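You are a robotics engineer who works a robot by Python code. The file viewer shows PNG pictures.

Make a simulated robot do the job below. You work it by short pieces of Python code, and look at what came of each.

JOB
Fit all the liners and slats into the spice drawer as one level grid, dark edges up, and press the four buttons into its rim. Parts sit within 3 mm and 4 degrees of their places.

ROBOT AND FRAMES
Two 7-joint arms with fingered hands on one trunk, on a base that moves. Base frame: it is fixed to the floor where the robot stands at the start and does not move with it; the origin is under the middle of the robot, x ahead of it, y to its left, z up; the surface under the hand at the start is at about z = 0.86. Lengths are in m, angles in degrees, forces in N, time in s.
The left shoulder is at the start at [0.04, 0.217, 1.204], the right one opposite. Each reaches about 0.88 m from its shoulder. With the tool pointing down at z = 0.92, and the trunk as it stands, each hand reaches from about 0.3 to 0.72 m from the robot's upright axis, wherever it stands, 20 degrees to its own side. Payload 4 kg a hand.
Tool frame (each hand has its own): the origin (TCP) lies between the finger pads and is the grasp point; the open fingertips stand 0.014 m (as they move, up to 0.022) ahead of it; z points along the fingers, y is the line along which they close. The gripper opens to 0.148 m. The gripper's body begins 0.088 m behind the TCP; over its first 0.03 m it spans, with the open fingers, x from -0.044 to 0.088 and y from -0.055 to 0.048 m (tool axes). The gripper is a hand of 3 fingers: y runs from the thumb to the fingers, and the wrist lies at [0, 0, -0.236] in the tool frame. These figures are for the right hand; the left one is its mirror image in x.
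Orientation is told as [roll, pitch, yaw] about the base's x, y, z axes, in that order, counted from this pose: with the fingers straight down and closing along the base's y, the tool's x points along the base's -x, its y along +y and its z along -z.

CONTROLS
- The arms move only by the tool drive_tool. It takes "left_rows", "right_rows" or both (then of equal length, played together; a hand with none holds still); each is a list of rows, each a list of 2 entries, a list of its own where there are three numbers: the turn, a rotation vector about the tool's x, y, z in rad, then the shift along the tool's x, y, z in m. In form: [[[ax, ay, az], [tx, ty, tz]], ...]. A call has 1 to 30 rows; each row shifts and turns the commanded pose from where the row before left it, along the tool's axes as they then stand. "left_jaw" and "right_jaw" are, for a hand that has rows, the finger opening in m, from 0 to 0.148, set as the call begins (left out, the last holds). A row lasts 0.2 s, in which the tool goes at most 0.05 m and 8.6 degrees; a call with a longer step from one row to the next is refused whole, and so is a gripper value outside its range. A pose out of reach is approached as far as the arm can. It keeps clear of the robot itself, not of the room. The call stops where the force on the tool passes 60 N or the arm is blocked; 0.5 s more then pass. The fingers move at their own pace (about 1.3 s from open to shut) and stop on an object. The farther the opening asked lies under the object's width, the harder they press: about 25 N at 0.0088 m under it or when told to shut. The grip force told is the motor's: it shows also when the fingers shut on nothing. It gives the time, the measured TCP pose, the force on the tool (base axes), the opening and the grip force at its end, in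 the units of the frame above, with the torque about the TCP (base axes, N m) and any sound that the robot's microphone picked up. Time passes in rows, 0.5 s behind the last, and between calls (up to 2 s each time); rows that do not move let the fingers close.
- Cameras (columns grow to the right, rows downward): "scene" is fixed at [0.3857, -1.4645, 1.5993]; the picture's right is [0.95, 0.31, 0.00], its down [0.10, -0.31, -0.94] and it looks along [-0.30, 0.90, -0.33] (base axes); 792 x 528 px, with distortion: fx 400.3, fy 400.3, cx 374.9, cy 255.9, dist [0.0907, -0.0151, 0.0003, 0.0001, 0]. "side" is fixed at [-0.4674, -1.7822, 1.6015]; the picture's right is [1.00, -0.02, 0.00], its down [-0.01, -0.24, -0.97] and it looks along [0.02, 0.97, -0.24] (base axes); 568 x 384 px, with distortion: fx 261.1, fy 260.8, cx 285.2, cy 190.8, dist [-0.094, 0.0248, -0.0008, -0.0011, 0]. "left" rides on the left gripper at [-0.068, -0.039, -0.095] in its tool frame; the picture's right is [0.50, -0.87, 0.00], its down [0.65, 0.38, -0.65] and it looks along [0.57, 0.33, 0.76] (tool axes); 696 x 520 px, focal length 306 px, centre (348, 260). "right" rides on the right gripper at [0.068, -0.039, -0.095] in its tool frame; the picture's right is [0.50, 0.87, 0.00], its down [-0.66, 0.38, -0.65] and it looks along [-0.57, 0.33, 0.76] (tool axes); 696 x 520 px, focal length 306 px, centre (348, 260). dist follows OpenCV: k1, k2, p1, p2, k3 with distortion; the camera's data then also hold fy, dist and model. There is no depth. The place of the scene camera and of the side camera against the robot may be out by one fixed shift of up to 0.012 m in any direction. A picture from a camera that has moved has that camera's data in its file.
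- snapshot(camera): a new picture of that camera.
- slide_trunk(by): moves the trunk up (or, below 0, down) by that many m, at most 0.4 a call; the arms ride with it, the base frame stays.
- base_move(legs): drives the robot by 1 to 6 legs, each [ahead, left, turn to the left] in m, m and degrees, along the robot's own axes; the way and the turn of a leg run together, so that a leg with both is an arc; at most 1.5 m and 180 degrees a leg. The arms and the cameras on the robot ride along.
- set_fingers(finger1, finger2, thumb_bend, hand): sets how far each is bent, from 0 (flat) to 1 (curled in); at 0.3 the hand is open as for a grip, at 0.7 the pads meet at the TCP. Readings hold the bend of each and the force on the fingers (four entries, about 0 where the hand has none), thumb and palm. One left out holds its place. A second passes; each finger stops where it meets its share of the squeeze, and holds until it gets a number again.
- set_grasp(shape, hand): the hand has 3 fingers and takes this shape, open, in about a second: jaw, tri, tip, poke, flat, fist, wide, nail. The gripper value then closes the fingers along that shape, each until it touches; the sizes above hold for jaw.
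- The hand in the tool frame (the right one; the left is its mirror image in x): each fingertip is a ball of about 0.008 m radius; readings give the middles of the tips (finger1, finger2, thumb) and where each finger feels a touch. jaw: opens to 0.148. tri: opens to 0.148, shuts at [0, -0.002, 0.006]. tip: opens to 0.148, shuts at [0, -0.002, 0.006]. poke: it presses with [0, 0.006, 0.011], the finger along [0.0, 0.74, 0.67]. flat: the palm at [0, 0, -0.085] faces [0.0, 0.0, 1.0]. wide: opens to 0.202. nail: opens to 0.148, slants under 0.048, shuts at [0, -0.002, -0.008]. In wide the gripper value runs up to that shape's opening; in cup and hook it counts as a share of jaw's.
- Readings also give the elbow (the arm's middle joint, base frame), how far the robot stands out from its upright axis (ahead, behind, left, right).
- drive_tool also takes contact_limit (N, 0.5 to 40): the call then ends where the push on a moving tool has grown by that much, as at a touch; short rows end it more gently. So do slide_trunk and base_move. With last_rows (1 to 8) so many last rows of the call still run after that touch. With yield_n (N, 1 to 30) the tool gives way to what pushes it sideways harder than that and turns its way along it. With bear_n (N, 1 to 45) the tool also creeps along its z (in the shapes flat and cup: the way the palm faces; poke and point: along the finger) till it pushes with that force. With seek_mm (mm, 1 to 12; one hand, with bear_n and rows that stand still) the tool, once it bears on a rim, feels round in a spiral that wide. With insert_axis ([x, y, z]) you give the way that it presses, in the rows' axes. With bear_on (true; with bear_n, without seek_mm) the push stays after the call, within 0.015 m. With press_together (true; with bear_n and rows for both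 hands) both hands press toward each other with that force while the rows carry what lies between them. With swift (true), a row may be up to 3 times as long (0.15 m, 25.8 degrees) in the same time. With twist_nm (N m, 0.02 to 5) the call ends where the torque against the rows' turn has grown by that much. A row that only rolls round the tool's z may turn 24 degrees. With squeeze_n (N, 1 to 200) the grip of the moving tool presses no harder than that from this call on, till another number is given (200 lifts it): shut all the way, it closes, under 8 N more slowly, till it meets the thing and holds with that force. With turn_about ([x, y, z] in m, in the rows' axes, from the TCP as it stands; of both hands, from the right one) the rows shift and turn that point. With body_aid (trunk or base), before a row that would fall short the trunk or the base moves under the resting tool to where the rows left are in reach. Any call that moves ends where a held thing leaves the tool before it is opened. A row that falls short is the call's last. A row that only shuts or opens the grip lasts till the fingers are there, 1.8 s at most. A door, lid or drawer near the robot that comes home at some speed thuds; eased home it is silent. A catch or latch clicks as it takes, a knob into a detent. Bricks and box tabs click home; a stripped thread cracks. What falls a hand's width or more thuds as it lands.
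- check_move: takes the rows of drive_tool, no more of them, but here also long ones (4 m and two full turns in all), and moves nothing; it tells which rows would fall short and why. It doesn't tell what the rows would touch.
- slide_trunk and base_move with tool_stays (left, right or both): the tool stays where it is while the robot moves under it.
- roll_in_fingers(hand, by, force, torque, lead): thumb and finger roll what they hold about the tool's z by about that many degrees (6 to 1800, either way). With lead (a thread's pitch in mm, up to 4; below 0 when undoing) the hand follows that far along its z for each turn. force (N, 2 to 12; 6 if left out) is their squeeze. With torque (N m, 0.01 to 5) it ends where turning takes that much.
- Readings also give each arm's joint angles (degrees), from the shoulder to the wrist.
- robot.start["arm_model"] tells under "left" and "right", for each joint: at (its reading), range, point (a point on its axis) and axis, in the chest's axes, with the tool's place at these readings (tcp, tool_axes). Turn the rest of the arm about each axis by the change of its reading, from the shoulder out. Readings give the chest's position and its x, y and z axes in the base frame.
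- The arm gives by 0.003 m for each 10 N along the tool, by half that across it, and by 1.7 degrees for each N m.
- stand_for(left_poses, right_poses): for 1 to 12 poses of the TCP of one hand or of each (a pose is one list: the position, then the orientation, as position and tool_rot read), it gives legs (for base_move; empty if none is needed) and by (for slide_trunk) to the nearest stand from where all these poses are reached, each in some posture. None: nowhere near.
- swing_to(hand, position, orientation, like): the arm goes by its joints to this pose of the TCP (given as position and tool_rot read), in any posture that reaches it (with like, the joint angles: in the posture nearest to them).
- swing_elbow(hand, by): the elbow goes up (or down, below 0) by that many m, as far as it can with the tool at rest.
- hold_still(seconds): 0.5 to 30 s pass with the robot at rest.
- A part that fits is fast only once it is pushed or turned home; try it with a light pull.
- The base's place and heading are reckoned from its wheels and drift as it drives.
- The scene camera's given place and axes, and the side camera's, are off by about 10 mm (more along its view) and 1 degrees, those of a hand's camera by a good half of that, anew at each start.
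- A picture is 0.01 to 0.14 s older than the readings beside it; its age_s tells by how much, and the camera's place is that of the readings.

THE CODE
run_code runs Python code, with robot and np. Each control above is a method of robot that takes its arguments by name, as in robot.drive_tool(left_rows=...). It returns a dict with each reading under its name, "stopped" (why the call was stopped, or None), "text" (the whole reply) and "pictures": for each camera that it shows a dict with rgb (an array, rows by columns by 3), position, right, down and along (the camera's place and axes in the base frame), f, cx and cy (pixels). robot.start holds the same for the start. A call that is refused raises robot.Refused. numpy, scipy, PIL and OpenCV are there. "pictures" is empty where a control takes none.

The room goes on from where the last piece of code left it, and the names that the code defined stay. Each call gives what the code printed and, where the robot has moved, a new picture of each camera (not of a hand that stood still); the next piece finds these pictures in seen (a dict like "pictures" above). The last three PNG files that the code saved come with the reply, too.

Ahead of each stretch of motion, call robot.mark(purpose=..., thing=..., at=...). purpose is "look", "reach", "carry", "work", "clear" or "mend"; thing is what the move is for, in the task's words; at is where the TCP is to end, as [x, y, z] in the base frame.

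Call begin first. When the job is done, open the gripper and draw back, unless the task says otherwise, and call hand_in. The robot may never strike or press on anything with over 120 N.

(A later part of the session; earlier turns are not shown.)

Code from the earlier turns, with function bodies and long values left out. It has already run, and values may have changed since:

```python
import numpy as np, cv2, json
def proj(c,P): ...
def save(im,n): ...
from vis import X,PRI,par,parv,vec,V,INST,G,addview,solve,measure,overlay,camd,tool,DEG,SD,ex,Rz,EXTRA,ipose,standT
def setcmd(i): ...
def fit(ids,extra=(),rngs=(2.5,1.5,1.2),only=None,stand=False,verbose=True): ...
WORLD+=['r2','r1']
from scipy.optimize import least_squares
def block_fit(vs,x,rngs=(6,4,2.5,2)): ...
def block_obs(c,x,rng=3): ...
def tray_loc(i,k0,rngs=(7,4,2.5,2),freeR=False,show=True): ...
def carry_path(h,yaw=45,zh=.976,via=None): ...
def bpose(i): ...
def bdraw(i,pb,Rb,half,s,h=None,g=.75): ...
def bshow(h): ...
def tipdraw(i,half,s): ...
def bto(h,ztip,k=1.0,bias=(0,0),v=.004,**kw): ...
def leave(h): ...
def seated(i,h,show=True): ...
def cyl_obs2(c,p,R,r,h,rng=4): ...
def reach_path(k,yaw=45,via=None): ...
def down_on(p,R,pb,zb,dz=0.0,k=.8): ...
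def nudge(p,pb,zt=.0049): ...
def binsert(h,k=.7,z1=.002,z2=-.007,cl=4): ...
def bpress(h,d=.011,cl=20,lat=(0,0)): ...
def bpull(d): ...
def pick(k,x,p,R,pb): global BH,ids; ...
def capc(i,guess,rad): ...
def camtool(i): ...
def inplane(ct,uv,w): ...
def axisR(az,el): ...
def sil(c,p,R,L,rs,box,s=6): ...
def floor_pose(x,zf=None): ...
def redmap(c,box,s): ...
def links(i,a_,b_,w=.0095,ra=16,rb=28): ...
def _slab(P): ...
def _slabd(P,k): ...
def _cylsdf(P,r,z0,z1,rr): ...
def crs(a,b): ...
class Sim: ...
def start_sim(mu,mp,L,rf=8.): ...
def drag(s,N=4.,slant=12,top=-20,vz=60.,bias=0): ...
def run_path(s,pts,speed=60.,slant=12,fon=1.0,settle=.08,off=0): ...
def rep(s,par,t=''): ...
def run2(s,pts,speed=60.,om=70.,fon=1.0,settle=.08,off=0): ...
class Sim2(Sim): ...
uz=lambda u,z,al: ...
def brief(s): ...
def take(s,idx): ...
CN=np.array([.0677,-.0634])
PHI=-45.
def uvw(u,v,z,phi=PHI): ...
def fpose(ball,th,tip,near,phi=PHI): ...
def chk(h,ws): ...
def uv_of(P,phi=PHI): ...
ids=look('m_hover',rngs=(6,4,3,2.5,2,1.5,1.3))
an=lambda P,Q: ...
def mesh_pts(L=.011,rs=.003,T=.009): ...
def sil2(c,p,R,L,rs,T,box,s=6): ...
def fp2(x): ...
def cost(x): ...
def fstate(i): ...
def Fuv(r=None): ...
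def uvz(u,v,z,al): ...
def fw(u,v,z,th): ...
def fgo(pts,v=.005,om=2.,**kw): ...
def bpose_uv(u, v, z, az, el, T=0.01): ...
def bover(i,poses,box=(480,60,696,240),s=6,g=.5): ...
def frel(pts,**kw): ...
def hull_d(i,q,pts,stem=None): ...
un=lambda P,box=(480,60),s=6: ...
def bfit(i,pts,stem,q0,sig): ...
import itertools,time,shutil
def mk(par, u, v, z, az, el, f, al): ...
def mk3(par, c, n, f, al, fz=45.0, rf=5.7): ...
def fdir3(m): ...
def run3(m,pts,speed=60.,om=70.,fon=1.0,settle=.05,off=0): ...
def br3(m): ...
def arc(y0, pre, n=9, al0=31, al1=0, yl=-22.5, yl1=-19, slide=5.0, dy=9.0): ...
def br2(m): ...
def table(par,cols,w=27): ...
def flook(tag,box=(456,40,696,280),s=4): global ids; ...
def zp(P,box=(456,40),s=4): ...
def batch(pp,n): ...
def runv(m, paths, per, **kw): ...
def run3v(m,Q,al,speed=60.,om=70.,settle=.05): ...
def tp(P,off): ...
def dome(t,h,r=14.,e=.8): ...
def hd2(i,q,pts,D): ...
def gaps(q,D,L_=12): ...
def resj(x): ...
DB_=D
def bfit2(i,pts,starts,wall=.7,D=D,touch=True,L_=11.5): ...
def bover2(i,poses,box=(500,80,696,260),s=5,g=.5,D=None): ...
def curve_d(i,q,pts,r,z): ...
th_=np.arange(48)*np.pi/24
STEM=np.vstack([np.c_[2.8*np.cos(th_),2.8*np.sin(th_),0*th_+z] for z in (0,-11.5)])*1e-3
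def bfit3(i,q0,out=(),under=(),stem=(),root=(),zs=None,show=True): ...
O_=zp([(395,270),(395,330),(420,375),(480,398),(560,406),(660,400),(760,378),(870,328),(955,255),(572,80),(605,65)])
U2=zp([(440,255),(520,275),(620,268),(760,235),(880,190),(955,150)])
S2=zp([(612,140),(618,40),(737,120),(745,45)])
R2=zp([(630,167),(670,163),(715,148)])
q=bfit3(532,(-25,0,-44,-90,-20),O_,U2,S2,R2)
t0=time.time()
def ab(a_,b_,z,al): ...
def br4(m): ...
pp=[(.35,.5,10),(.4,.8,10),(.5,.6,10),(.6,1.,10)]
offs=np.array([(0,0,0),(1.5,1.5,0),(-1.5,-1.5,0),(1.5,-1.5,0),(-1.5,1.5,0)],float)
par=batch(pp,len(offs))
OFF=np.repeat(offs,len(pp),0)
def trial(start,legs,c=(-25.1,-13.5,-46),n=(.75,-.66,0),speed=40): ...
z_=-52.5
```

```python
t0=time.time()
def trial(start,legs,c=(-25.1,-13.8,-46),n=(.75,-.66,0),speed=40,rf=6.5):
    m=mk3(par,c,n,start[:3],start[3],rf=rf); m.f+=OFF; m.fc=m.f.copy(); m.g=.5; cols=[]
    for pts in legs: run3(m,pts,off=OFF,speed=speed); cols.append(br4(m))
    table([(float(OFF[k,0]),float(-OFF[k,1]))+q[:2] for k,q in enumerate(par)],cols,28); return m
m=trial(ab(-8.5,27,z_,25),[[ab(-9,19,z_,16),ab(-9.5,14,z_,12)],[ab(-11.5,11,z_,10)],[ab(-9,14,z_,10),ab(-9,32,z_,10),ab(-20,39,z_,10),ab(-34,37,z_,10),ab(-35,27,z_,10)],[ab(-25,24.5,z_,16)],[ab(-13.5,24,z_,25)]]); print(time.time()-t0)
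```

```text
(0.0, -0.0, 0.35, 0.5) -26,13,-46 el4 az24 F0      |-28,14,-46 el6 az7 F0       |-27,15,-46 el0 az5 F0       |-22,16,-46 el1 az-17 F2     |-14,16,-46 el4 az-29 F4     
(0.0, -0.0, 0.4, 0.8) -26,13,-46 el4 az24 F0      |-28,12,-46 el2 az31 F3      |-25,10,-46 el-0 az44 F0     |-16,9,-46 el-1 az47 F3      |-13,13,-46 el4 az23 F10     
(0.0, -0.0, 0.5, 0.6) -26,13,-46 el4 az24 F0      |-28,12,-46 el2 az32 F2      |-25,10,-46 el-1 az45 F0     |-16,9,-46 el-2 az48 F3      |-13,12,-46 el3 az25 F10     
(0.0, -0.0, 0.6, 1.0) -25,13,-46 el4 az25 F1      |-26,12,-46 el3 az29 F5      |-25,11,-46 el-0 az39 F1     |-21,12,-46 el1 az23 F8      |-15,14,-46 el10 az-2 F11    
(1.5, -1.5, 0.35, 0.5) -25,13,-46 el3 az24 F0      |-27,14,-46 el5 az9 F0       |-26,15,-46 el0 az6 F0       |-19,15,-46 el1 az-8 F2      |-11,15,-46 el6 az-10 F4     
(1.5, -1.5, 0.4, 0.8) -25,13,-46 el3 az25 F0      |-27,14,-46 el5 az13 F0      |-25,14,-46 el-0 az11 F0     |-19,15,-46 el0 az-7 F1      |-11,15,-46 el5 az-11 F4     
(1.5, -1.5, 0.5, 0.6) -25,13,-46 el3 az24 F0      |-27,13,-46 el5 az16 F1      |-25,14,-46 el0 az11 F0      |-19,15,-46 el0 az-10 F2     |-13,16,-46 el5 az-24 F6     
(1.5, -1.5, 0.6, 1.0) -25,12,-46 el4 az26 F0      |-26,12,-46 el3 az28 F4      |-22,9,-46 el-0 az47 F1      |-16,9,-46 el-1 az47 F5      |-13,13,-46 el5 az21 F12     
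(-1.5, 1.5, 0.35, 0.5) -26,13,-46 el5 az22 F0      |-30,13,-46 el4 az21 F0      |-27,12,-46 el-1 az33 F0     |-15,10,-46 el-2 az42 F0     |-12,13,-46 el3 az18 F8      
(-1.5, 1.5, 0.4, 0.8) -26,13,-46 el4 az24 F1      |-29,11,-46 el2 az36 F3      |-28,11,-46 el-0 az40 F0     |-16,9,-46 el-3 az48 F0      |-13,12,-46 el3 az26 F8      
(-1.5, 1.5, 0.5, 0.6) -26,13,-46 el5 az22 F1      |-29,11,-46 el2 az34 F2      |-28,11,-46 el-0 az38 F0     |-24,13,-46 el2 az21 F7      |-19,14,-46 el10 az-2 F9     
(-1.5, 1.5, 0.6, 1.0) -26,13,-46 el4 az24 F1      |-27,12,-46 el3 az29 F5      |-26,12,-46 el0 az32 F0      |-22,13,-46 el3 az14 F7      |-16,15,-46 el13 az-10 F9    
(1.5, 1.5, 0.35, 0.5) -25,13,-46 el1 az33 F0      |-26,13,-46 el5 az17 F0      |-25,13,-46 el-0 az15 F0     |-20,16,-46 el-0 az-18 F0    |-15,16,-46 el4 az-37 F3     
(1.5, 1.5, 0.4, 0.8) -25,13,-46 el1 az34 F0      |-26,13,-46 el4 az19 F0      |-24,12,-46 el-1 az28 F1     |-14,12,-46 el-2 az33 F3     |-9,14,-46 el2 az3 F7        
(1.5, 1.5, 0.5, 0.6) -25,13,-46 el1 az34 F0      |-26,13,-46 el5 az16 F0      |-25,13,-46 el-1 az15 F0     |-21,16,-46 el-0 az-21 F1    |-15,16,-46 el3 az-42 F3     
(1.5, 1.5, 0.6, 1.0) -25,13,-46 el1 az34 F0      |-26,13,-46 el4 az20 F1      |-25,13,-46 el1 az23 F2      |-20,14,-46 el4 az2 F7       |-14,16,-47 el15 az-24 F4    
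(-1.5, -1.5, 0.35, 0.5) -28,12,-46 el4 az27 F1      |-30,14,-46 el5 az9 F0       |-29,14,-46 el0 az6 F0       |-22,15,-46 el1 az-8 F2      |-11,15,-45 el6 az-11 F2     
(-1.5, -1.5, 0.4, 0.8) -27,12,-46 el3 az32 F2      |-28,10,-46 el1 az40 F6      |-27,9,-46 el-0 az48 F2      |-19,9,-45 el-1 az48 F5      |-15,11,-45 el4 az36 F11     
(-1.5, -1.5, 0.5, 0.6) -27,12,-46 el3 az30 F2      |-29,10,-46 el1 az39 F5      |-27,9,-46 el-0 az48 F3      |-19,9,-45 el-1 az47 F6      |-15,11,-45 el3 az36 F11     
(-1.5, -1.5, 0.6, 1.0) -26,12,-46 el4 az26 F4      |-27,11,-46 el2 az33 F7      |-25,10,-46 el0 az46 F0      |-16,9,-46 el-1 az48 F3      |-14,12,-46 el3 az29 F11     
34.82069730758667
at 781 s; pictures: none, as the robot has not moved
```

```python
t0=time.time(); z_=-48
m=mk3(par,(-25.1,-13.8,-46),(.75,-.66,0),ab(-35.5,34,z_,6)[:3],6,rf=6.5); m.f+=OFF; m.fc=m.f.copy(); m.g=.5; cols=[]
run3(m,[ab(-33,30,z_,8),ab(-27.5,28,z_,8)],off=OFF,speed=30); cols.append(br4(m))
run3(m,[ab(-33,33,z_,8)],off=OFF,speed=40,settle=.2); cols.append(br4(m))
n=m.R[:,:,2]; c=m.p-3.3*n; t_=np.c_[n[:,1],-n[:,0],0*n[:,0]]
st_=c-8*n+10.5*t_; st_[:,2]=z_; st_+=OFF*.7; m.f=st_.copy(); m.fc=st_.copy(); m.fv*=0; m.br[:,33:]=0
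print('start',(st_[:,:2]*[1,-1]).min(0).round(),(st_[:,:2]*[1,-1]).max(0).round())
end=np.array([-13.5,-25.5,z_])+OFF*.7; mid=(st_+end)/2+[-1,-2,0]
run3v(m,mid,16,speed=30); cols.append(br4(m)); run3v(m,end,25,speed=30); cols.append(br4(m))
table([(float(OFF[k,0]),float(-OFF[k,1]))+q[:2] for k,q in enumerate(par)],cols,28); print(time.time()-t0)
```

```text
start [-37.   9.] [-28.  18.]
(0.0, -0.0, 0.35, 0.5) -17,10,-46 el-0 az46 F0     |-17,10,-46 el0 az46 F0      |-14,13,-46 el-0 az17 F0     |-10,15,-46 el0 az-6 F2      
(0.0, -0.0, 0.4, 0.8) -17,10,-46 el-0 az44 F0     |-18,10,-46 el0 az45 F0      |-15,13,-46 el-2 az15 F0     |-9,15,-46 el0 az-1 F2       
(0.0, -0.0, 0.5, 0.6) -21,11,-46 el-0 az36 F3     |-21,11,-46 el0 az39 F0      |-16,15,-44 el-15 az10 F1    |-9,15,-46 el-0 az-3 F2      
(0.0, -0.0, 0.6, 1.0) -22,11,-46 el-1 az33 F4     |-22,11,-46 el0 az35 F0      |-17,16,-45 el-13 az11 F1    |-9,17,-45 el-2 az-1 F3      
(1.5, -1.5, 0.35, 0.5) -16,9,-46 el-0 az47 F1      |-16,9,-46 el0 az48 F0       |-13,13,-46 el-1 az20 F1     |-9,14,-46 el0 az-1 F3       
(1.5, -1.5, 0.4, 0.8) -16,9,-46 el-0 az47 F1      |-16,9,-46 el0 az48 F0       |-14,15,-46 el1 az27 F3      |-9,14,-46 el0 az-1 F3       
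(1.5, -1.5, 0.5, 0.6) -16,9,-46 el-1 az47 F1      |-16,9,-46 el0 az48 F0       |-14,15,-46 el-1 az27 F3     |-9,14,-46 el0 az-1 F3       
(1.5, -1.5, 0.6, 1.0) -21,11,-46 el-2 az34 F6     |-21,11,-46 el0 az37 F0      |-15,16,-45 el-14 az21 F1    |-8,16,-44 el-0 az-0 F3      
(-1.5, 1.5, 0.35, 0.5) -21,10,-46 el-0 az41 F0     |-21,10,-46 el0 az41 F0      |-18,14,-46 el-0 az6 F0      |-12,16,-46 el-0 az-16 F1    
(-1.5, 1.5, 0.4, 0.8) -22,12,-46 el-0 az32 F2     |-22,12,-46 el0 az34 F0      |-20,14,-46 el-1 az-1 F0     |-13,16,-46 el-3 az-20 F1    
(-1.5, 1.5, 0.5, 0.6) -22,11,-46 el-0 az39 F1     |-22,11,-46 el0 az40 F0      |-18,15,-44 el-15 az5 F1     |-13,16,-46 el-2 az-20 F1    
(-1.5, 1.5, 0.6, 1.0) -23,12,-46 el-1 az30 F2     |-23,12,-46 el0 az31 F0      |-20,16,-45 el-10 az-1 F1    |-14,16,-44 el-16 az-22 F4   
(1.5, 1.5, 0.35, 0.5) -17,10,-46 el-0 az44 F0     |-18,10,-46 el0 az45 F0      |-14,14,-46 el-0 az10 F0     |-10,15,-46 el1 az-10 F3     
(1.5, 1.5, 0.4, 0.8) -21,12,-46 el-0 az31 F3     |-21,11,-46 el0 az35 F0      |-17,14,-46 el-2 az0 F0      |-12,16,-46 el-0 az-15 F4    
(1.5, 1.5, 0.5, 0.6) -21,11,-46 el-0 az35 F3     |-21,11,-46 el0 az38 F0      |-16,15,-44 el-17 az3 F1     |-11,16,-46 el-0 az-12 F3    
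(1.5, 1.5, 0.6, 1.0) -22,12,-46 el-1 az30 F3     |-22,12,-46 el0 az33 F0      |-17,16,-45 el-14 az4 F1     |-10,17,-46 el-3 az-7 F4     
(-1.5, -1.5, 0.35, 0.5) -17,9,-46 el-0 az47 F0      |-17,9,-46 el0 az47 F0       |-15,13,-46 el-0 az22 F0     |-9,15,-46 el0 az-4 F1       
(-1.5, -1.5, 0.4, 0.8) -17,10,-46 el-0 az46 F0     |-18,10,-46 el0 az46 F0      |-15,13,-46 el-1 az21 F0     |-8,15,-46 el-0 az-0 F1      
(-1.5, -1.5, 0.5, 0.6) -18,10,-46 el-0 az45 F1     |-18,10,-46 el0 az46 F0      |-15,14,-44 el-14 az20 F1    |-9,15,-46 el-0 az-1 F1      
(-1.5, -1.5, 0.6, 1.0) -21,11,-46 el-1 az36 F4     |-21,11,-46 el0 az37 F0      |-17,15,-45 el-13 az18 F1    |-9,17,-44 el-2 az0 F1       
22.377869367599487
at 781 s; pictures: none, as the robot has not moved
```

```python
def refcell(vs,names=('s9b','L3b','L6b','s4b','s5b','L1b'),sig=.001,tl=1.0):
    global CNR
    old={n:(vec(n+'.t',3).copy(),vec(n+'.r',3).copy()) for n in names}
    for n in names:
        PRI[n+'.t0']=(X[n+'.t0'],sig); PRI[n+'.t1']=(X[n+'.t1'],sig); PRI[n+'.t2']=(X['zf']+X['H'],.0003)
        PRI[n+'.r0']=(0,tl*DEG); PRI[n+'.r1']=(0,0.05*DEG); PRI[n+'.r2']=(X[n+'.r2'],0.3*DEG)
    fit(vs,extra=list(names),rngs=(6,4,2.5,2,1.5,1.2),only=WORLD)
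    for n in names: print(' ',n,(vec(n+'.t',3)*1e3).round(2),(vec(n+'.r',3)/DEG).round(2),'change',((vec(n+'.t',3)-old[n][0])*1e3).round(2),((vec(n+'.r',3)-old[n][1])/DEG).round(2))
refcell([532,533,530,528]); setcmd(532); fstate(532)
q=bfit3(532,(-25,0,-44,-90,-20),O_,U2,S2,R2)
save(overlay(532,s=2,g=.6),'a.png')
```

```text
view 532 right n 999 med 0.38 >1px 0.08 dt [ 0.1 -0.9  1.4] dr [ 0.18  0.04 -0.03] 
view 533 left n 1150 med 0.16 >1px 0.01 dt [-0.4  0.2 -0.2] dr [ 0.07  0.03 -0.05] 
view 530 right n 1081 med 0.43 >1px 0.07 dt [ 0.3 -0.6  2.3] dr [0.1  0.04 0.01] 
view 528 right n 1197 med 0.36 >1px 0.05 dt [ 1.1 -0.4  0.9] dr [ 0.02 -0.16  0.  ] 
  s9b [  1.13 -68.15 935.4 ] [-1.09 -0.01 -0.23] change [ 1.65 -0.74  0.16] [-0.7   0.01 -0.11]
  L3b [ 72.31  -0.49 935.91] [-0.99  0.03 -0.19] change [ 0.6  -0.82  0.66] [-0.81  0.01 -0.2 ]
  L6b [ 16.63   0.67 935.62] [-0.13  0.04  0.04] change [ 0.69 -0.38  0.26] [0.07 0.04 0.06]
  s4b [  2.63  -7.5  935.67] [-1.79  0.04 -0.15] change [2.83 0.12 0.37] [-1.76  0.04 -0.14]
  s5b [   0.   -119.68  935.77] [0.44 0.03 0.05] change [ 0.6  -0.1   0.39] [0.46 0.02 0.19]
  L1b [-33.49   0.72 935.52] [-0.05  0.   -0.04] change [0.55 0.83 0.24] [-0.28  0.    0.03]
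  right at [ 0.1128 -0.0893  0.9443] [-14.59 -29.01 -29.47] moved est by [ 1.  -1.   0.2] [-0.13  0.09  0.16]
ball uvz [-22.8  13.1 -52.3] ab [ 60.8 -38. ] dip [ 52.4 -29.7] pip [ 47.2 -24.7] z 3.2 slant 27.0 theta 41.4 F uvz [-3.4 -1.3  0. ]
cost 16.5 q [-25.5  -8.7 -43.6 -93.5   0.8] ab rel [-24.2  11.9] n [0.75 0.66 0.01] gaps [ 8.7  1.9  2.4 31.1  1.7] 
  res [ 0.   0.6 -0.  -0.7 -0.5 -0.4 -0.9 -1.   0.4  3.2 -0.1 -0.7  2.2  0.1  0.1  0.6  0.5  0.1  0.3  0.  -0.3  0.1 -0.2 -0.3 -0.6]
at 781 s; pictures: a.png
```

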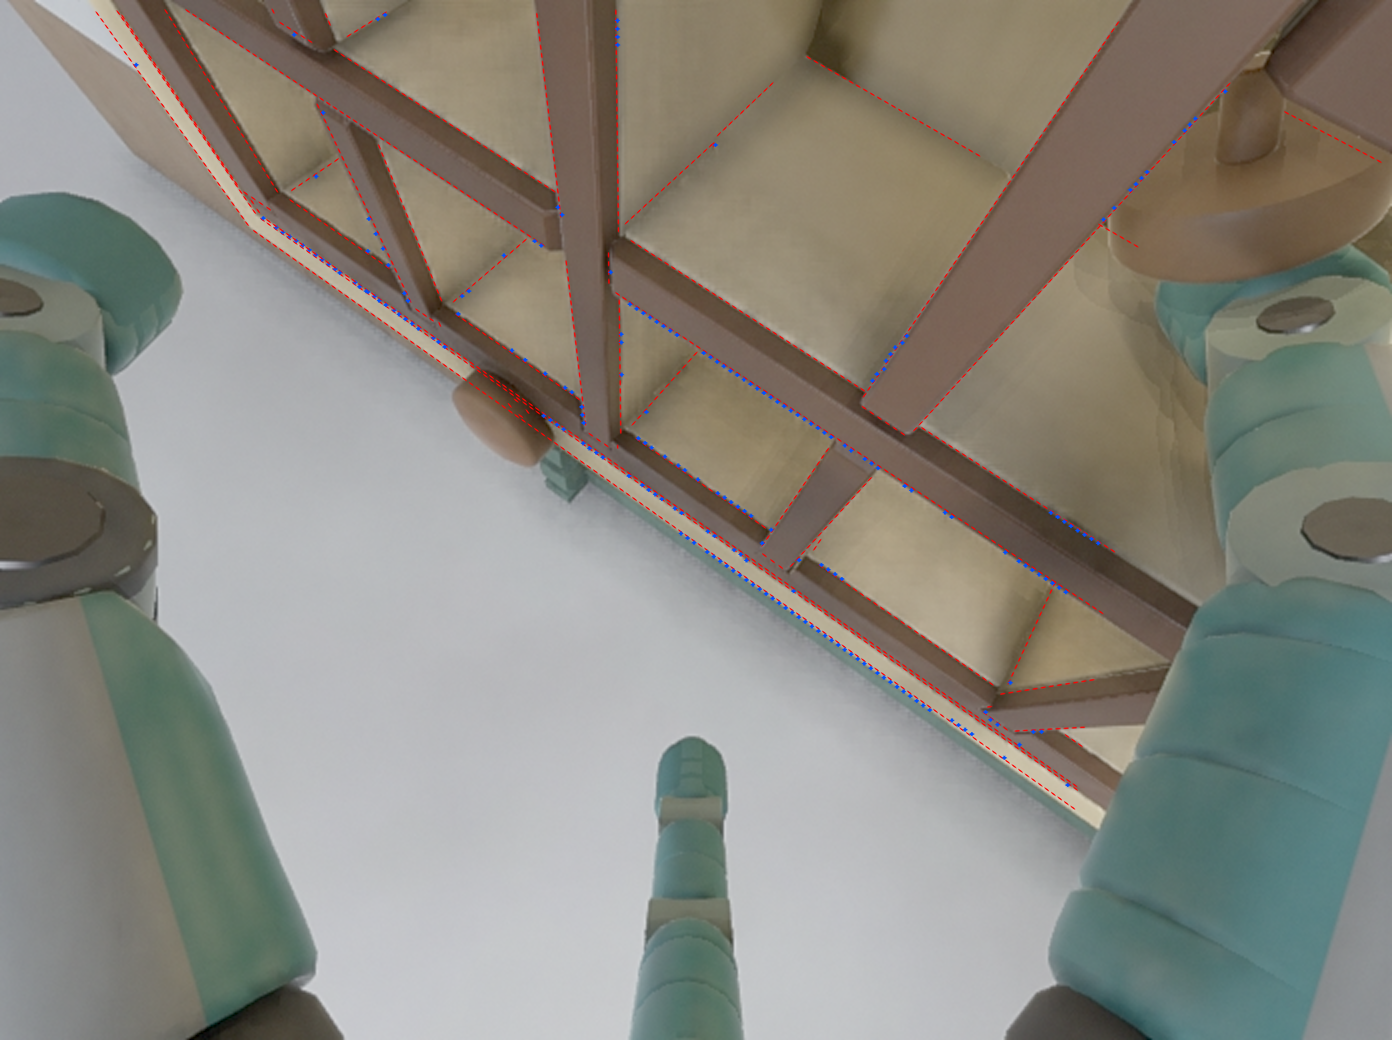

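```python
pts=[(-31,12,-49.5,34),(-39,10.5,-47,27),(-47,4,-46.5,25)]
chk('right',[fw(*q) for q in pts])
fgo(pts,v=.014,om=8,contact_limit=6)
b=flook('rear')
```

```text
1 | every row is in reach
t=782.3 right cmd [ 0.0994 -0.0887  0.9271] [-14.59 -17.45 -17.91] err [ 0.3 -3.  -2.3 -0.2 -0.5 -0.2] F [0.1 0.2 0.3] T [0.   0.   0.02] w 0.1748 g 0.0 q [  90   47 -105  118 -153  121  164]
   ['stops so far: 1, the hardest at 65 N']
  tips [[83.3, 48.3, -2.0], [-81.7, 48.5, -2.2], [0.7, -94.8, -3.2]] ff [0.0, 0.0, 0.0, 0.0, 0.0, 0.0] w 0.1748 g 0.0 []
view 534 right n 828 med 0.38 >1px 0.18 dt [0.  0.7 0.6] dr [ 0.2  -0.39  0.22] 
view 535 left n 1178 med 0.16 >1px 0.01 dt [-0.   0.6  0.5] dr [ 0.13 -0.02 -0.1 ] 
  right at [ 0.0982 -0.0912  0.9261] [-14.67 -17.65 -18.58] moved est by [-1.2 -2.5 -1. ] [-0.08 -0.21 -0.67]
  left at [-0.1695  0.3607  1.1298] [145.98  -0.24  -0.2 ] moved est by [ 0.6 -0.4  0.3] [0.02 0.02 0.02]
ball uvz [-45.7   1.6 -48.4] ab [ 36.5 -30. ] dip [ 32.8 -26.6] pip [ 33.8 -28. ] z 10.2 slant 11.2 theta 25.6 F uvz [-0.   0.2  0.3]
at 782 s; pictures: scene, right, side, a.png
```

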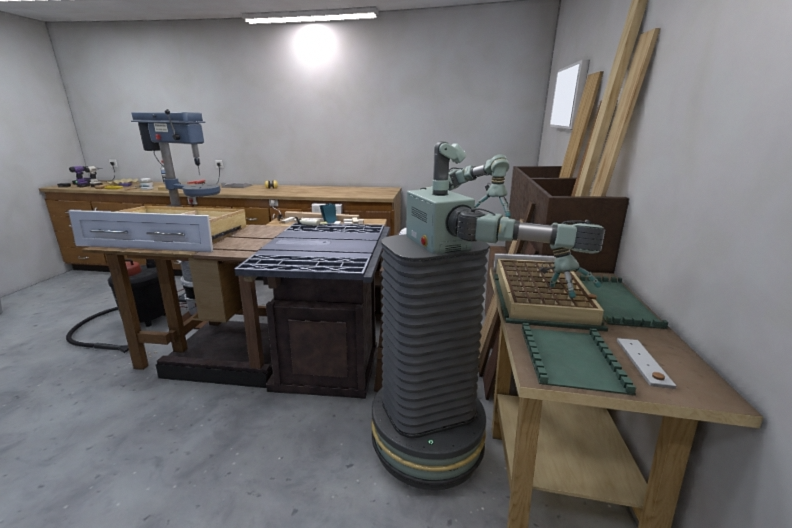

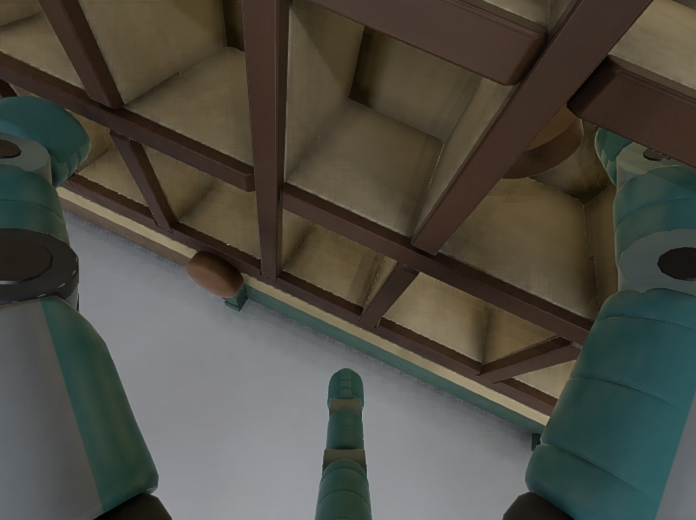

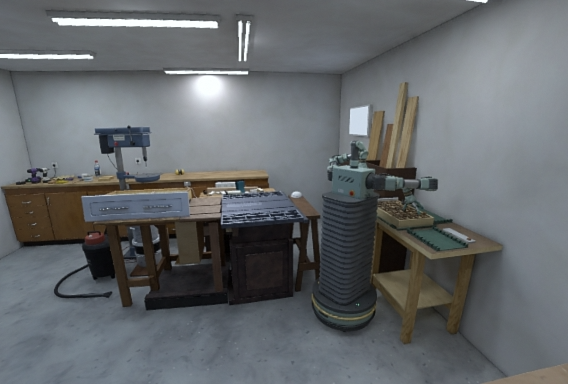

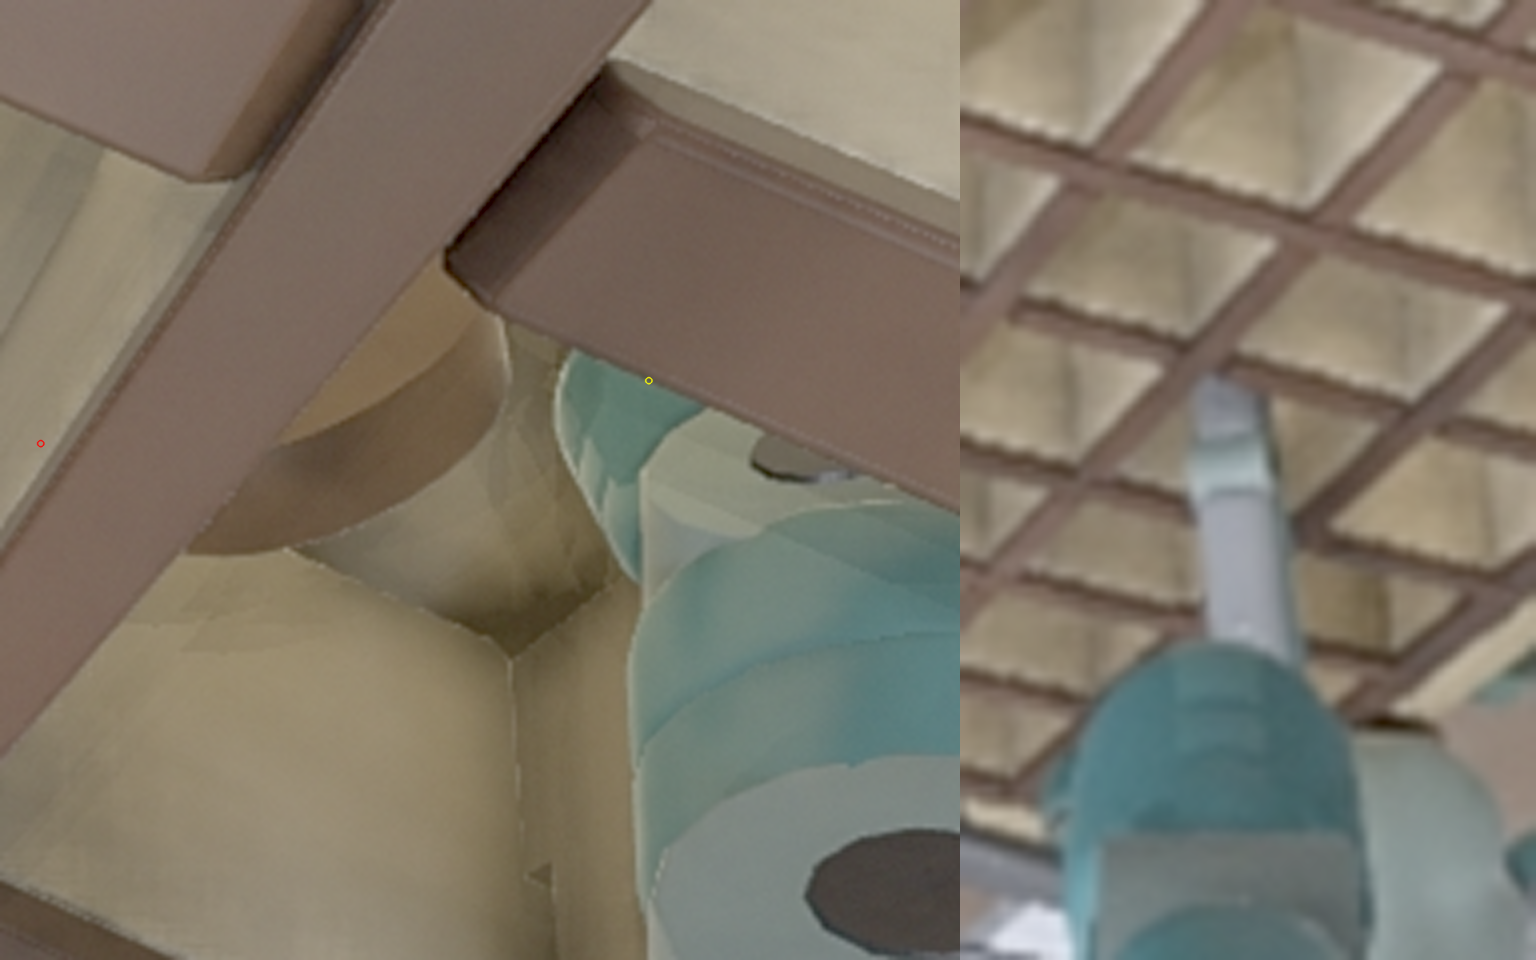

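```python
q=bfit3(ids[0],(-25,-8,-46,-93,0),zp([(190,552),(250,555),(330,537),(400,506),(460,460),(500,410),(509,370),(500,322)]),zp([(290,441),(350,418),(410,382),(450,345),(470,310)]),zs=1.)
save(bover2(ids[0],[q],box=(460,50,696,250),s=5),'a.png')
```

```text
cost 8.3 q [-22.9  -9.9 -46.  -83.9   1.3] ab rel [-23.2   9.2] n [0.63 0.78 0.02] gaps [ 7.1  0.9  0.  28.4 -2. ] 
  res [ 0.   1.2  0.  -0.7 -1.  -0.4  0.2  0.2 -0.2  1.  -0.1 -0.4  0.2  1.8  0. ]
at 782 s; pictures: a.png
```

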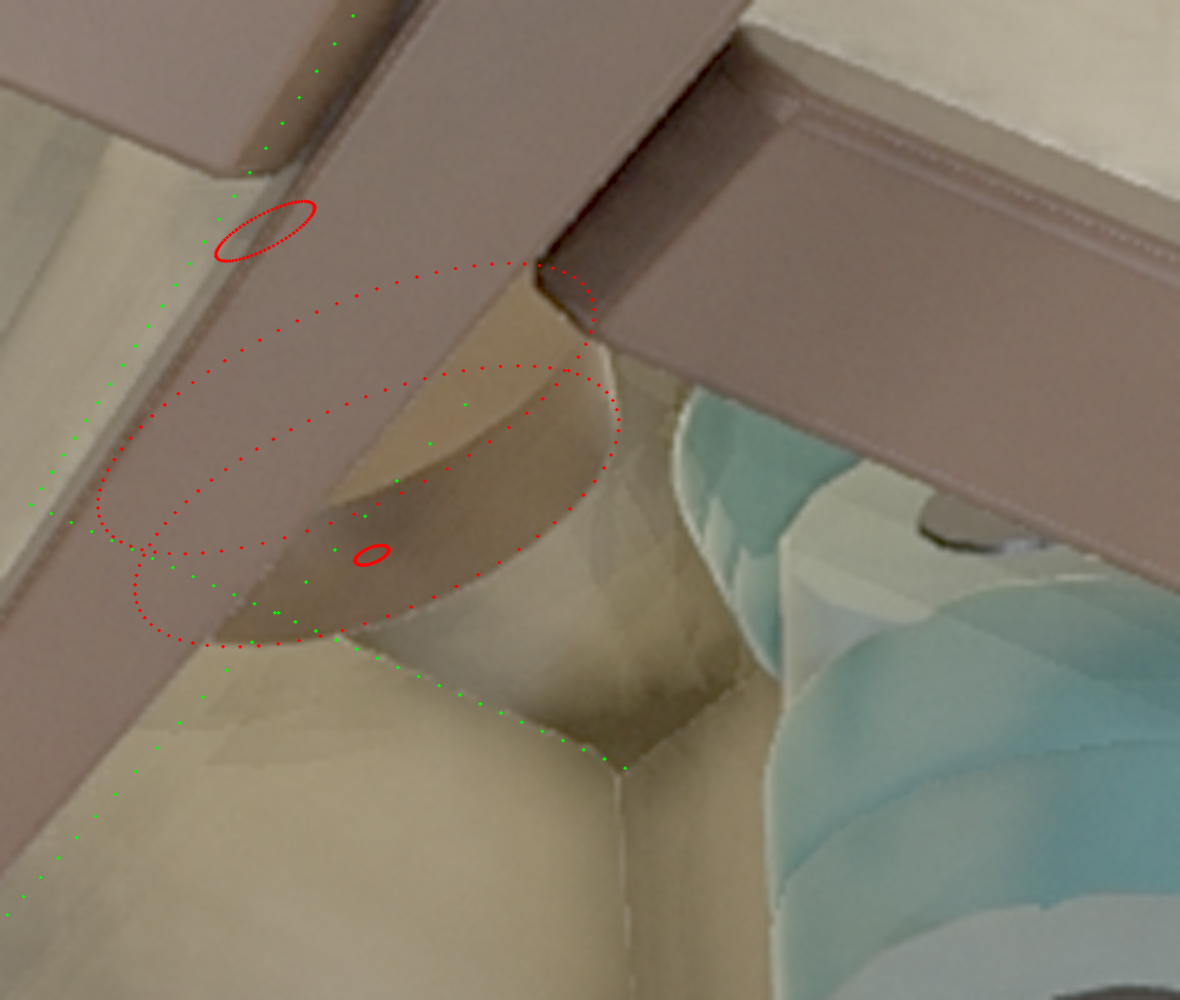

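```python
t0=time.time(); z_=-48.5; offs=np.array([(0,0,0),(1.2,1.2,0),(-1.2,-1.2,0),(1.2,-1.2,0)],float); pp=[(.35,.5,10),(.4,.8,10),(.55,.8,10)]; par=batch(pp,len(offs)); OFF=np.repeat(offs,len(pp),0)
cols=[]
for path in ([ab(-35,29.5,z_,11),ab(-26,28,z_,11)],[ab(-35,29,z_,11),ab(-27,25,z_,11)],[ab(-35,28,z_,11),ab(-28,22,z_,11)],[ab(-35,27,z_,11),ab(-27,26,z_,11)]):
    m=mk3(par,(-24.4,-9.9,-46),(.66,-.75,0),ab(-33.2,35,z_,11)[:3],11,rf=6.2); m.f+=OFF; m.fc=m.f.copy(); m.g=.5
    run3(m,path,off=OFF,speed=35); cols.append(br4(m))
table([(float(OFF[k,0]),float(-OFF[k,1]))+q[:2] for k,q in enumerate(par)],cols,28); print(time.time()-t0)
```

```text
(0.0, -0.0, 0.35, 0.5) -17,9,-46 el-0 az48 F1      |-18,9,-46 el-0 az48 F3      |-16,9,-46 el-1 az48 F3      |-17,9,-46 el-0 az48 F1      
(0.0, -0.0, 0.4, 0.8) -17,9,-46 el-0 az48 F1      |-18,9,-46 el-0 az48 F4      |-20,9,-46 el-0 az48 F7      |-17,9,-46 el-0 az48 F2      
(0.0, -0.0, 0.55, 0.8) -22,11,-46 el-0 az34 F4     |-22,11,-46 el-1 az39 F7     |-21,9,-46 el-0 az47 F7      |-21,11,-46 el-0 az37 F5     
(1.2, -1.2, 0.35, 0.5) -16,9,-46 el-0 az48 F2      |-16,9,-46 el-1 az48 F3      |-16,9,-46 el-1 az48 F5      |-16,9,-46 el-1 az48 F3      
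(1.2, -1.2, 0.4, 0.8) -17,9,-46 el-0 az48 F3      |-19,9,-46 el-0 az47 F7      |-22,9,-46 el-1 az47 F11     |-19,9,-46 el-1 az48 F6      
(1.2, -1.2, 0.55, 0.8) -21,11,-46 el-0 az36 F6     |-20,9,-46 el-0 az47 F7      |-23,9,-46 el-0 az47 F12     |-20,9,-46 el-1 az47 F6      
(-1.2, 1.2, 0.35, 0.5) -19,9,-46 el-0 az48 F1      |-19,9,-46 el-0 az48 F2      |-19,9,-46 el-1 az48 F3      |-18,9,-46 el-0 az48 F0      
(-1.2, 1.2, 0.4, 0.8) -19,9,-46 el-0 az48 F1      |-20,9,-46 el-0 az48 F3      |-21,9,-46 el-0 az48 F5      |-18,9,-46 el-0 az48 F0      
(-1.2, 1.2, 0.55, 0.8) -23,11,-46 el-0 az38 F3     |-23,10,-46 el-1 az41 F5     |-21,9,-46 el-0 az47 F6      |-22,11,-46 el-0 az37 F4     
(1.2, 1.2, 0.35, 0.5) -18,9,-46 el-0 az48 F1      |-18,9,-46 el-0 az48 F3      |-16,9,-46 el-1 az48 F3      |-17,9,-46 el-0 az48 F1      
(1.2, 1.2, 0.4, 0.8) -17,9,-46 el-0 az48 F1      |-18,9,-46 el-0 az48 F4      |-20,9,-46 el-0 az47 F7      |-17,9,-46 el-0 az48 F2      
(1.2, 1.2, 0.55, 0.8) -22,11,-46 el-0 az35 F4     |-22,11,-46 el-1 az38 F7     |-23,10,-46 el-0 az43 F9     |-21,11,-46 el-0 az37 F5     
22.224048852920532
at 782 s; pictures: none, as the robot has not moved
```

```python
def abz(a_,b_,z,th): return ((a_-b_)/np.sqrt(2),(a_+b_)/np.sqrt(2),z,th)
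pts=[abz(-33.5,28,-47.8,25.5),abz(-24,27,-47.8,26)]
fgo(pts,v=.008,om=8,contact_limit=6)
b=flook('nudged')
```

```text
t=783.6 right cmd [ 0.1052 -0.0974  0.9273] [-14.67 -17.92 -18.84] err [ 2.   1.6 -1.7 -0.1 -0.   0.8] F [-0.4  0.9 -0.4] T [ 0.    0.01 -0.02] w 0.1754 g 0.0 q [  90   48 -105  117 -153  121  163]
   ['stops so far: 1, the hardest at 65 N']
  tips [[83.1, 47.9, -2.5], [-81.7, 48.5, -2.2], [0.7, -94.8, -3.2]] ff [0.4, 0.1, 0.0, 0.1, 0.0, 0.1] w 0.1754 g 0.0 [('right_touch', [[0.0783, 0.045, 0.0002], None, None])]
view 536 right n 1138 med 0.36 >1px 0.12 dt [-0.5  0.2  0.4] dr [ 0.15 -0.05 -0.01] 
view 537 left n 1179 med 0.16 >1px 0.01 dt [0.1 0.7 0.4] dr [ 0.13 -0.02 -0.1 ] 
  right at [ 0.1066 -0.0962  0.9271] [-14.82 -17.65 -18.19] moved est by [ 1.4  1.2 -0.2] [-0.14  0.26  0.65]
  left at [-0.1694  0.3609  1.1297] [145.97  -0.24  -0.19] moved est by [ 0.1  0.2 -0.1] [-0.   -0.    0.01]
ball uvz [-36.4   4.1 -47. ] ab [ 44.9 -34.8] dip [ 41.3 -31.4] pip [ 42.5 -32.9] z 11.7 slant 10.9 theta 25.3 F uvz [-0.9  0.3 -0.4]
at 784 s; pictures: scene, right, side, a.png
```

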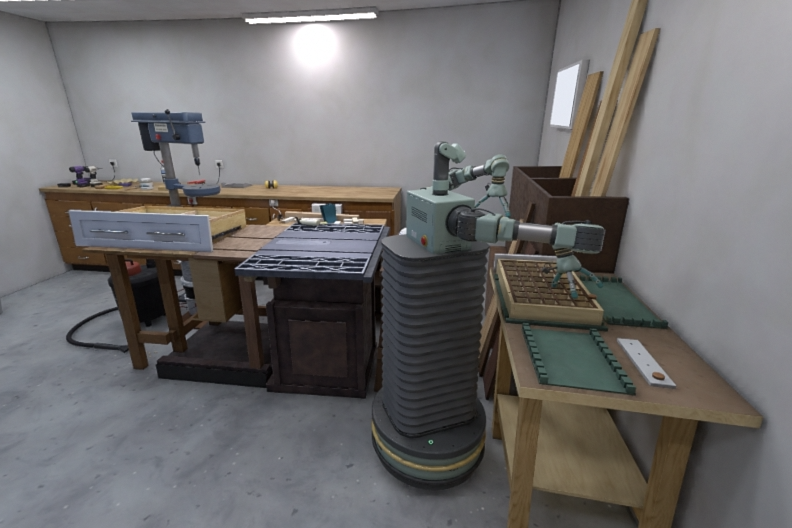

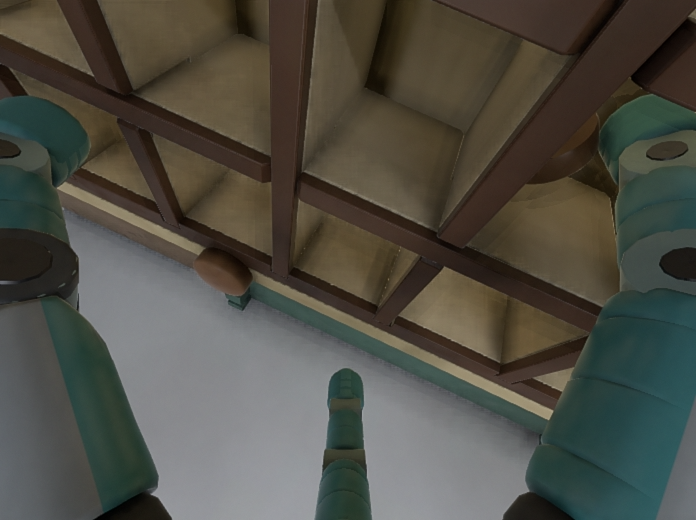

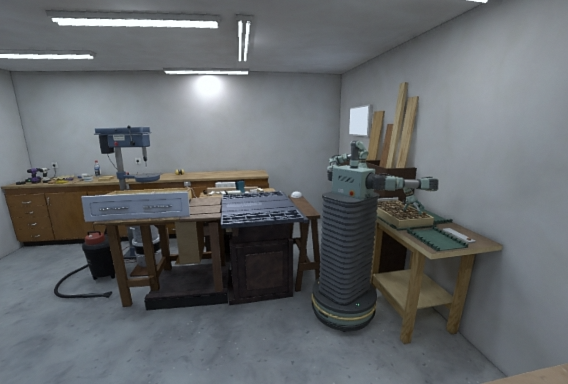

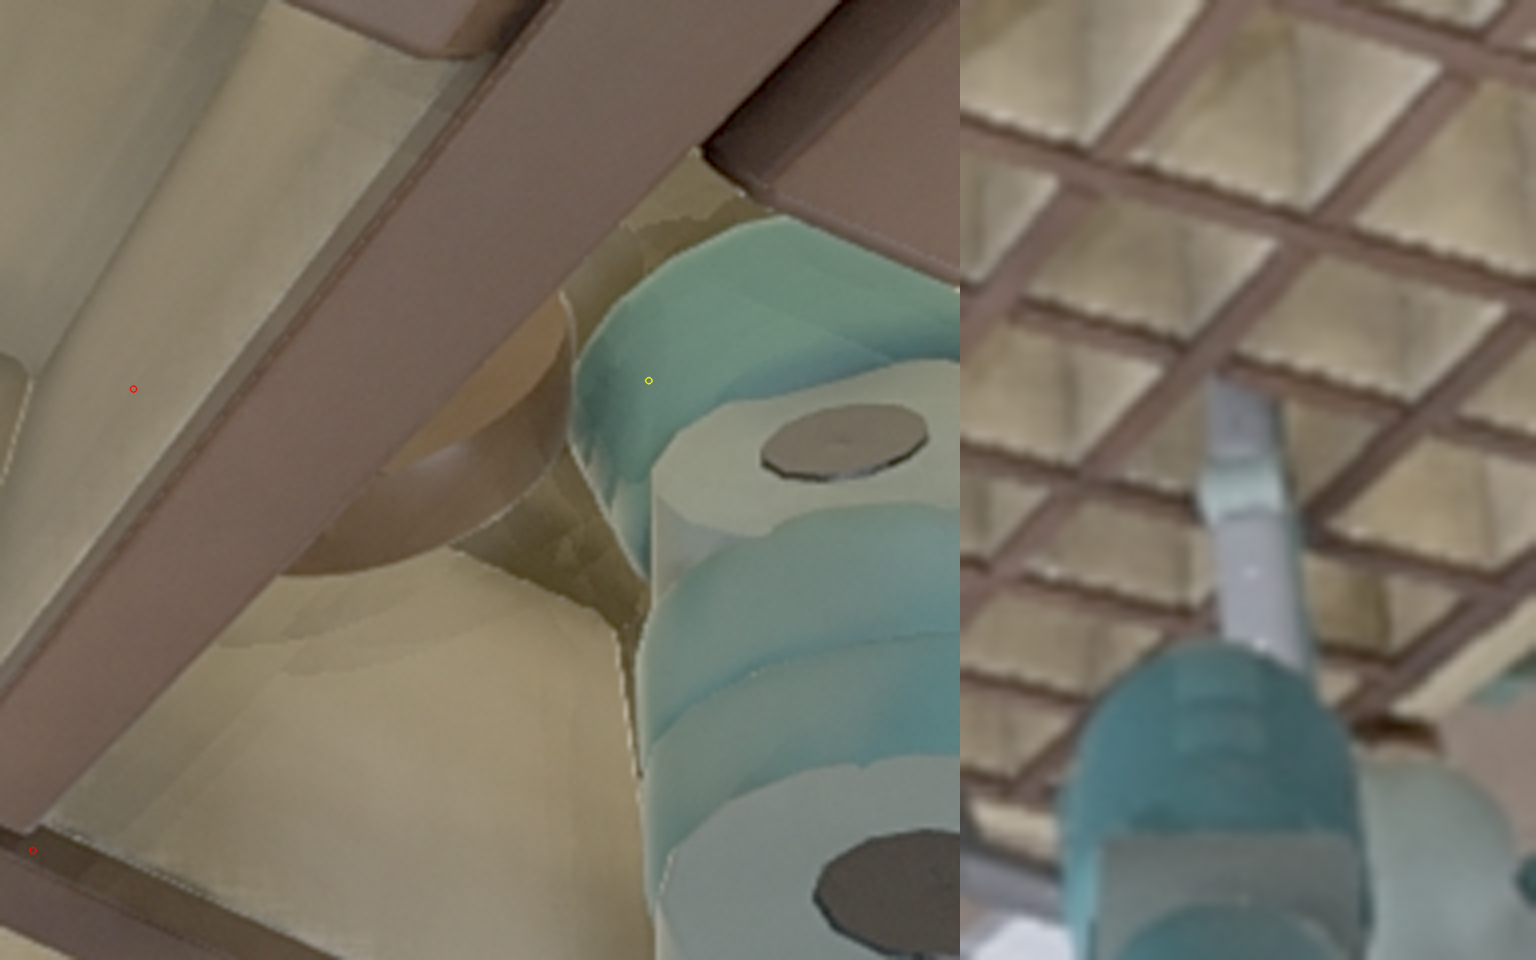

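```python
q=bfit3(ids[0],(-19,-6,-46,-86,0),zp([(280,574),(340,575),(410,560),(480,527),(535,485),(566,435),(577,350),(568,305)]),zp([(400,468),(460,442),(515,405),(550,365),(562,325)]),zs=1.)
save(bover2(ids[0],[q],box=(460,50,696,250),s=5),'a.png')
```

```text
cost 6.9 q [-18.   -4.2 -45.1 -89.   -4.8] ab rel [-15.7   9.7] n [ 0.69  0.72 -0.08] gaps [-0.1  0.5  0.3 21.9 -0.9] 
  res [ 0.   0.7 -0.2 -0.7 -0.5 -0.1  1.1 -1.  -0.1  0.5 -0.  -0.2  0.1  1.2  0.1]
at 784 s; pictures: a.png
```

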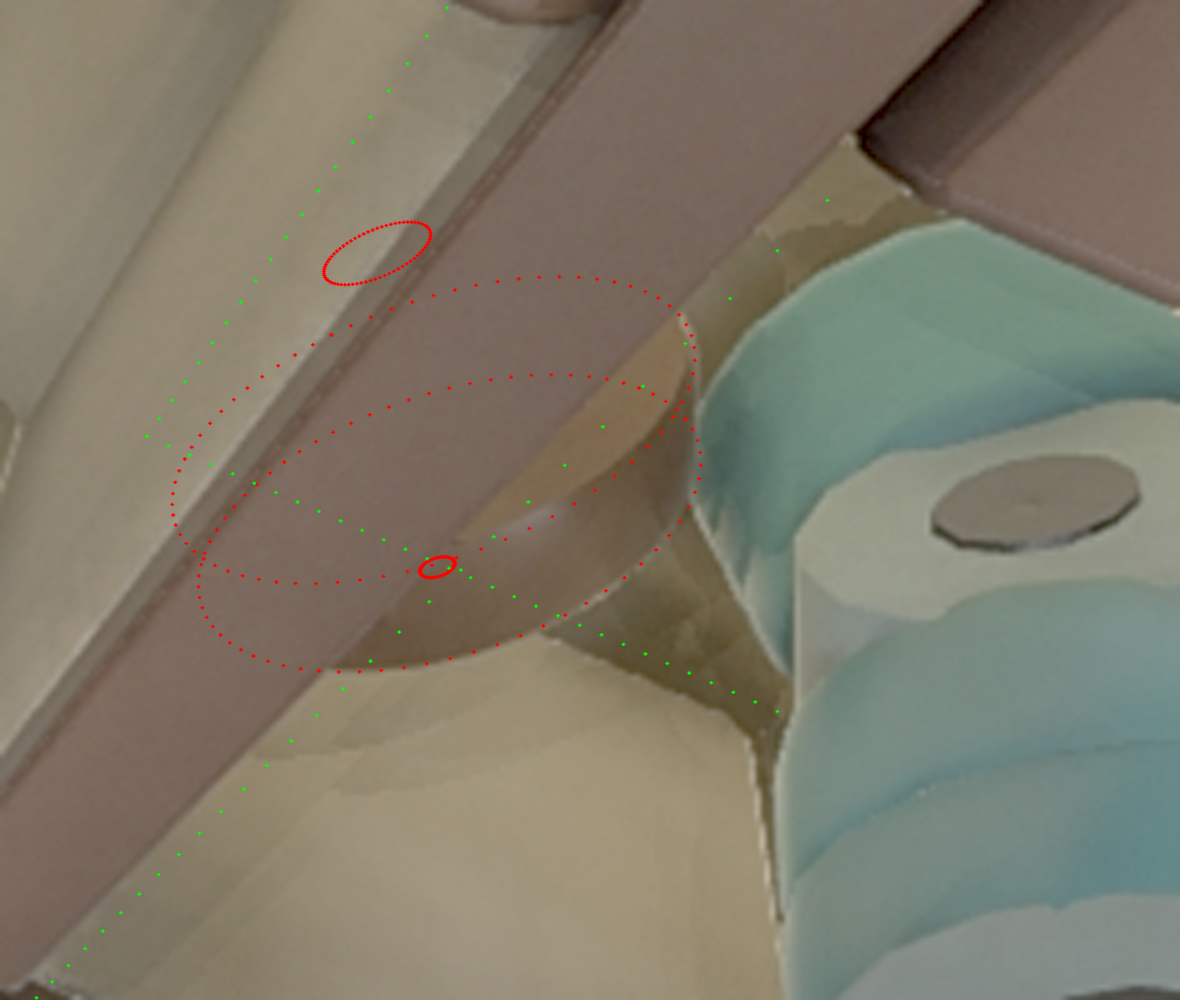

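```python
pts=[abz(-29,29.5,-47,25.5),abz(-34,23,-47,25.5),abz(-33.5,15,-47.3,25.5),abz(-30.5,11,-47.5,25.5)]
fgo(pts,v=.014,om=8,contact_limit=5)
b=flook('behind2'); print((uvw(*b)[:2]-CN)*1e3)
```

```text
t=785.3 right cmd [ 0.0988 -0.1138  0.9268] [-14.82 -17.76 -18.3 ] err [ 0.3 -0.7 -2.1 -0.1 -0.1 -0.1] F [-0.1 -0.1 -0.1] T [-0.01 -0.01  0.01] w 0.1749 g 0.1 q [  92   51 -107  121 -153  120  165]
   ['stops so far: 1, the hardest at 65 N']
  tips [[82.0, 46.8, -1.4], [-81.7, 48.5, -2.2], [0.7, -94.8, -3.2]] ff [0.0, 0.0, 0.0, 0.0, 0.0, 0.0] w 0.1749 g 0.1 []
view 538 right n 1239 med 0.55 >1px 0.21 dt [-0.1  0.5  1.1] dr [ 0.11 -0.18  0.02] 
view 539 left n 1184 med 0.16 >1px 0.02 dt [-0.1  0.5  0.5] dr [ 0.14 -0.02 -0.11] 
  right at [ 0.0995 -0.1146  0.9257] [-14.93 -17.71 -18.69] moved est by [ 0.7 -0.8 -1.1] [-0.11  0.06 -0.39]
  left at [-0.1693  0.3605  1.1301] [145.96  -0.21  -0.21] moved est by [ 0.2 -0.4  0.3] [-0.01  0.03 -0.02]
ball uvz [-28.1 -13.6 -49. ] ab [ 38.2 -53.2] dip [ 34.4 -49.7] pip [ 35.4 -51.2] z 9.6 slant 11.3 theta 25.7 F uvz [-0.  -0.1 -0.1]
[-29.4623  10.2401]
at 785 s; pictures: scene, right, side, a.png
```

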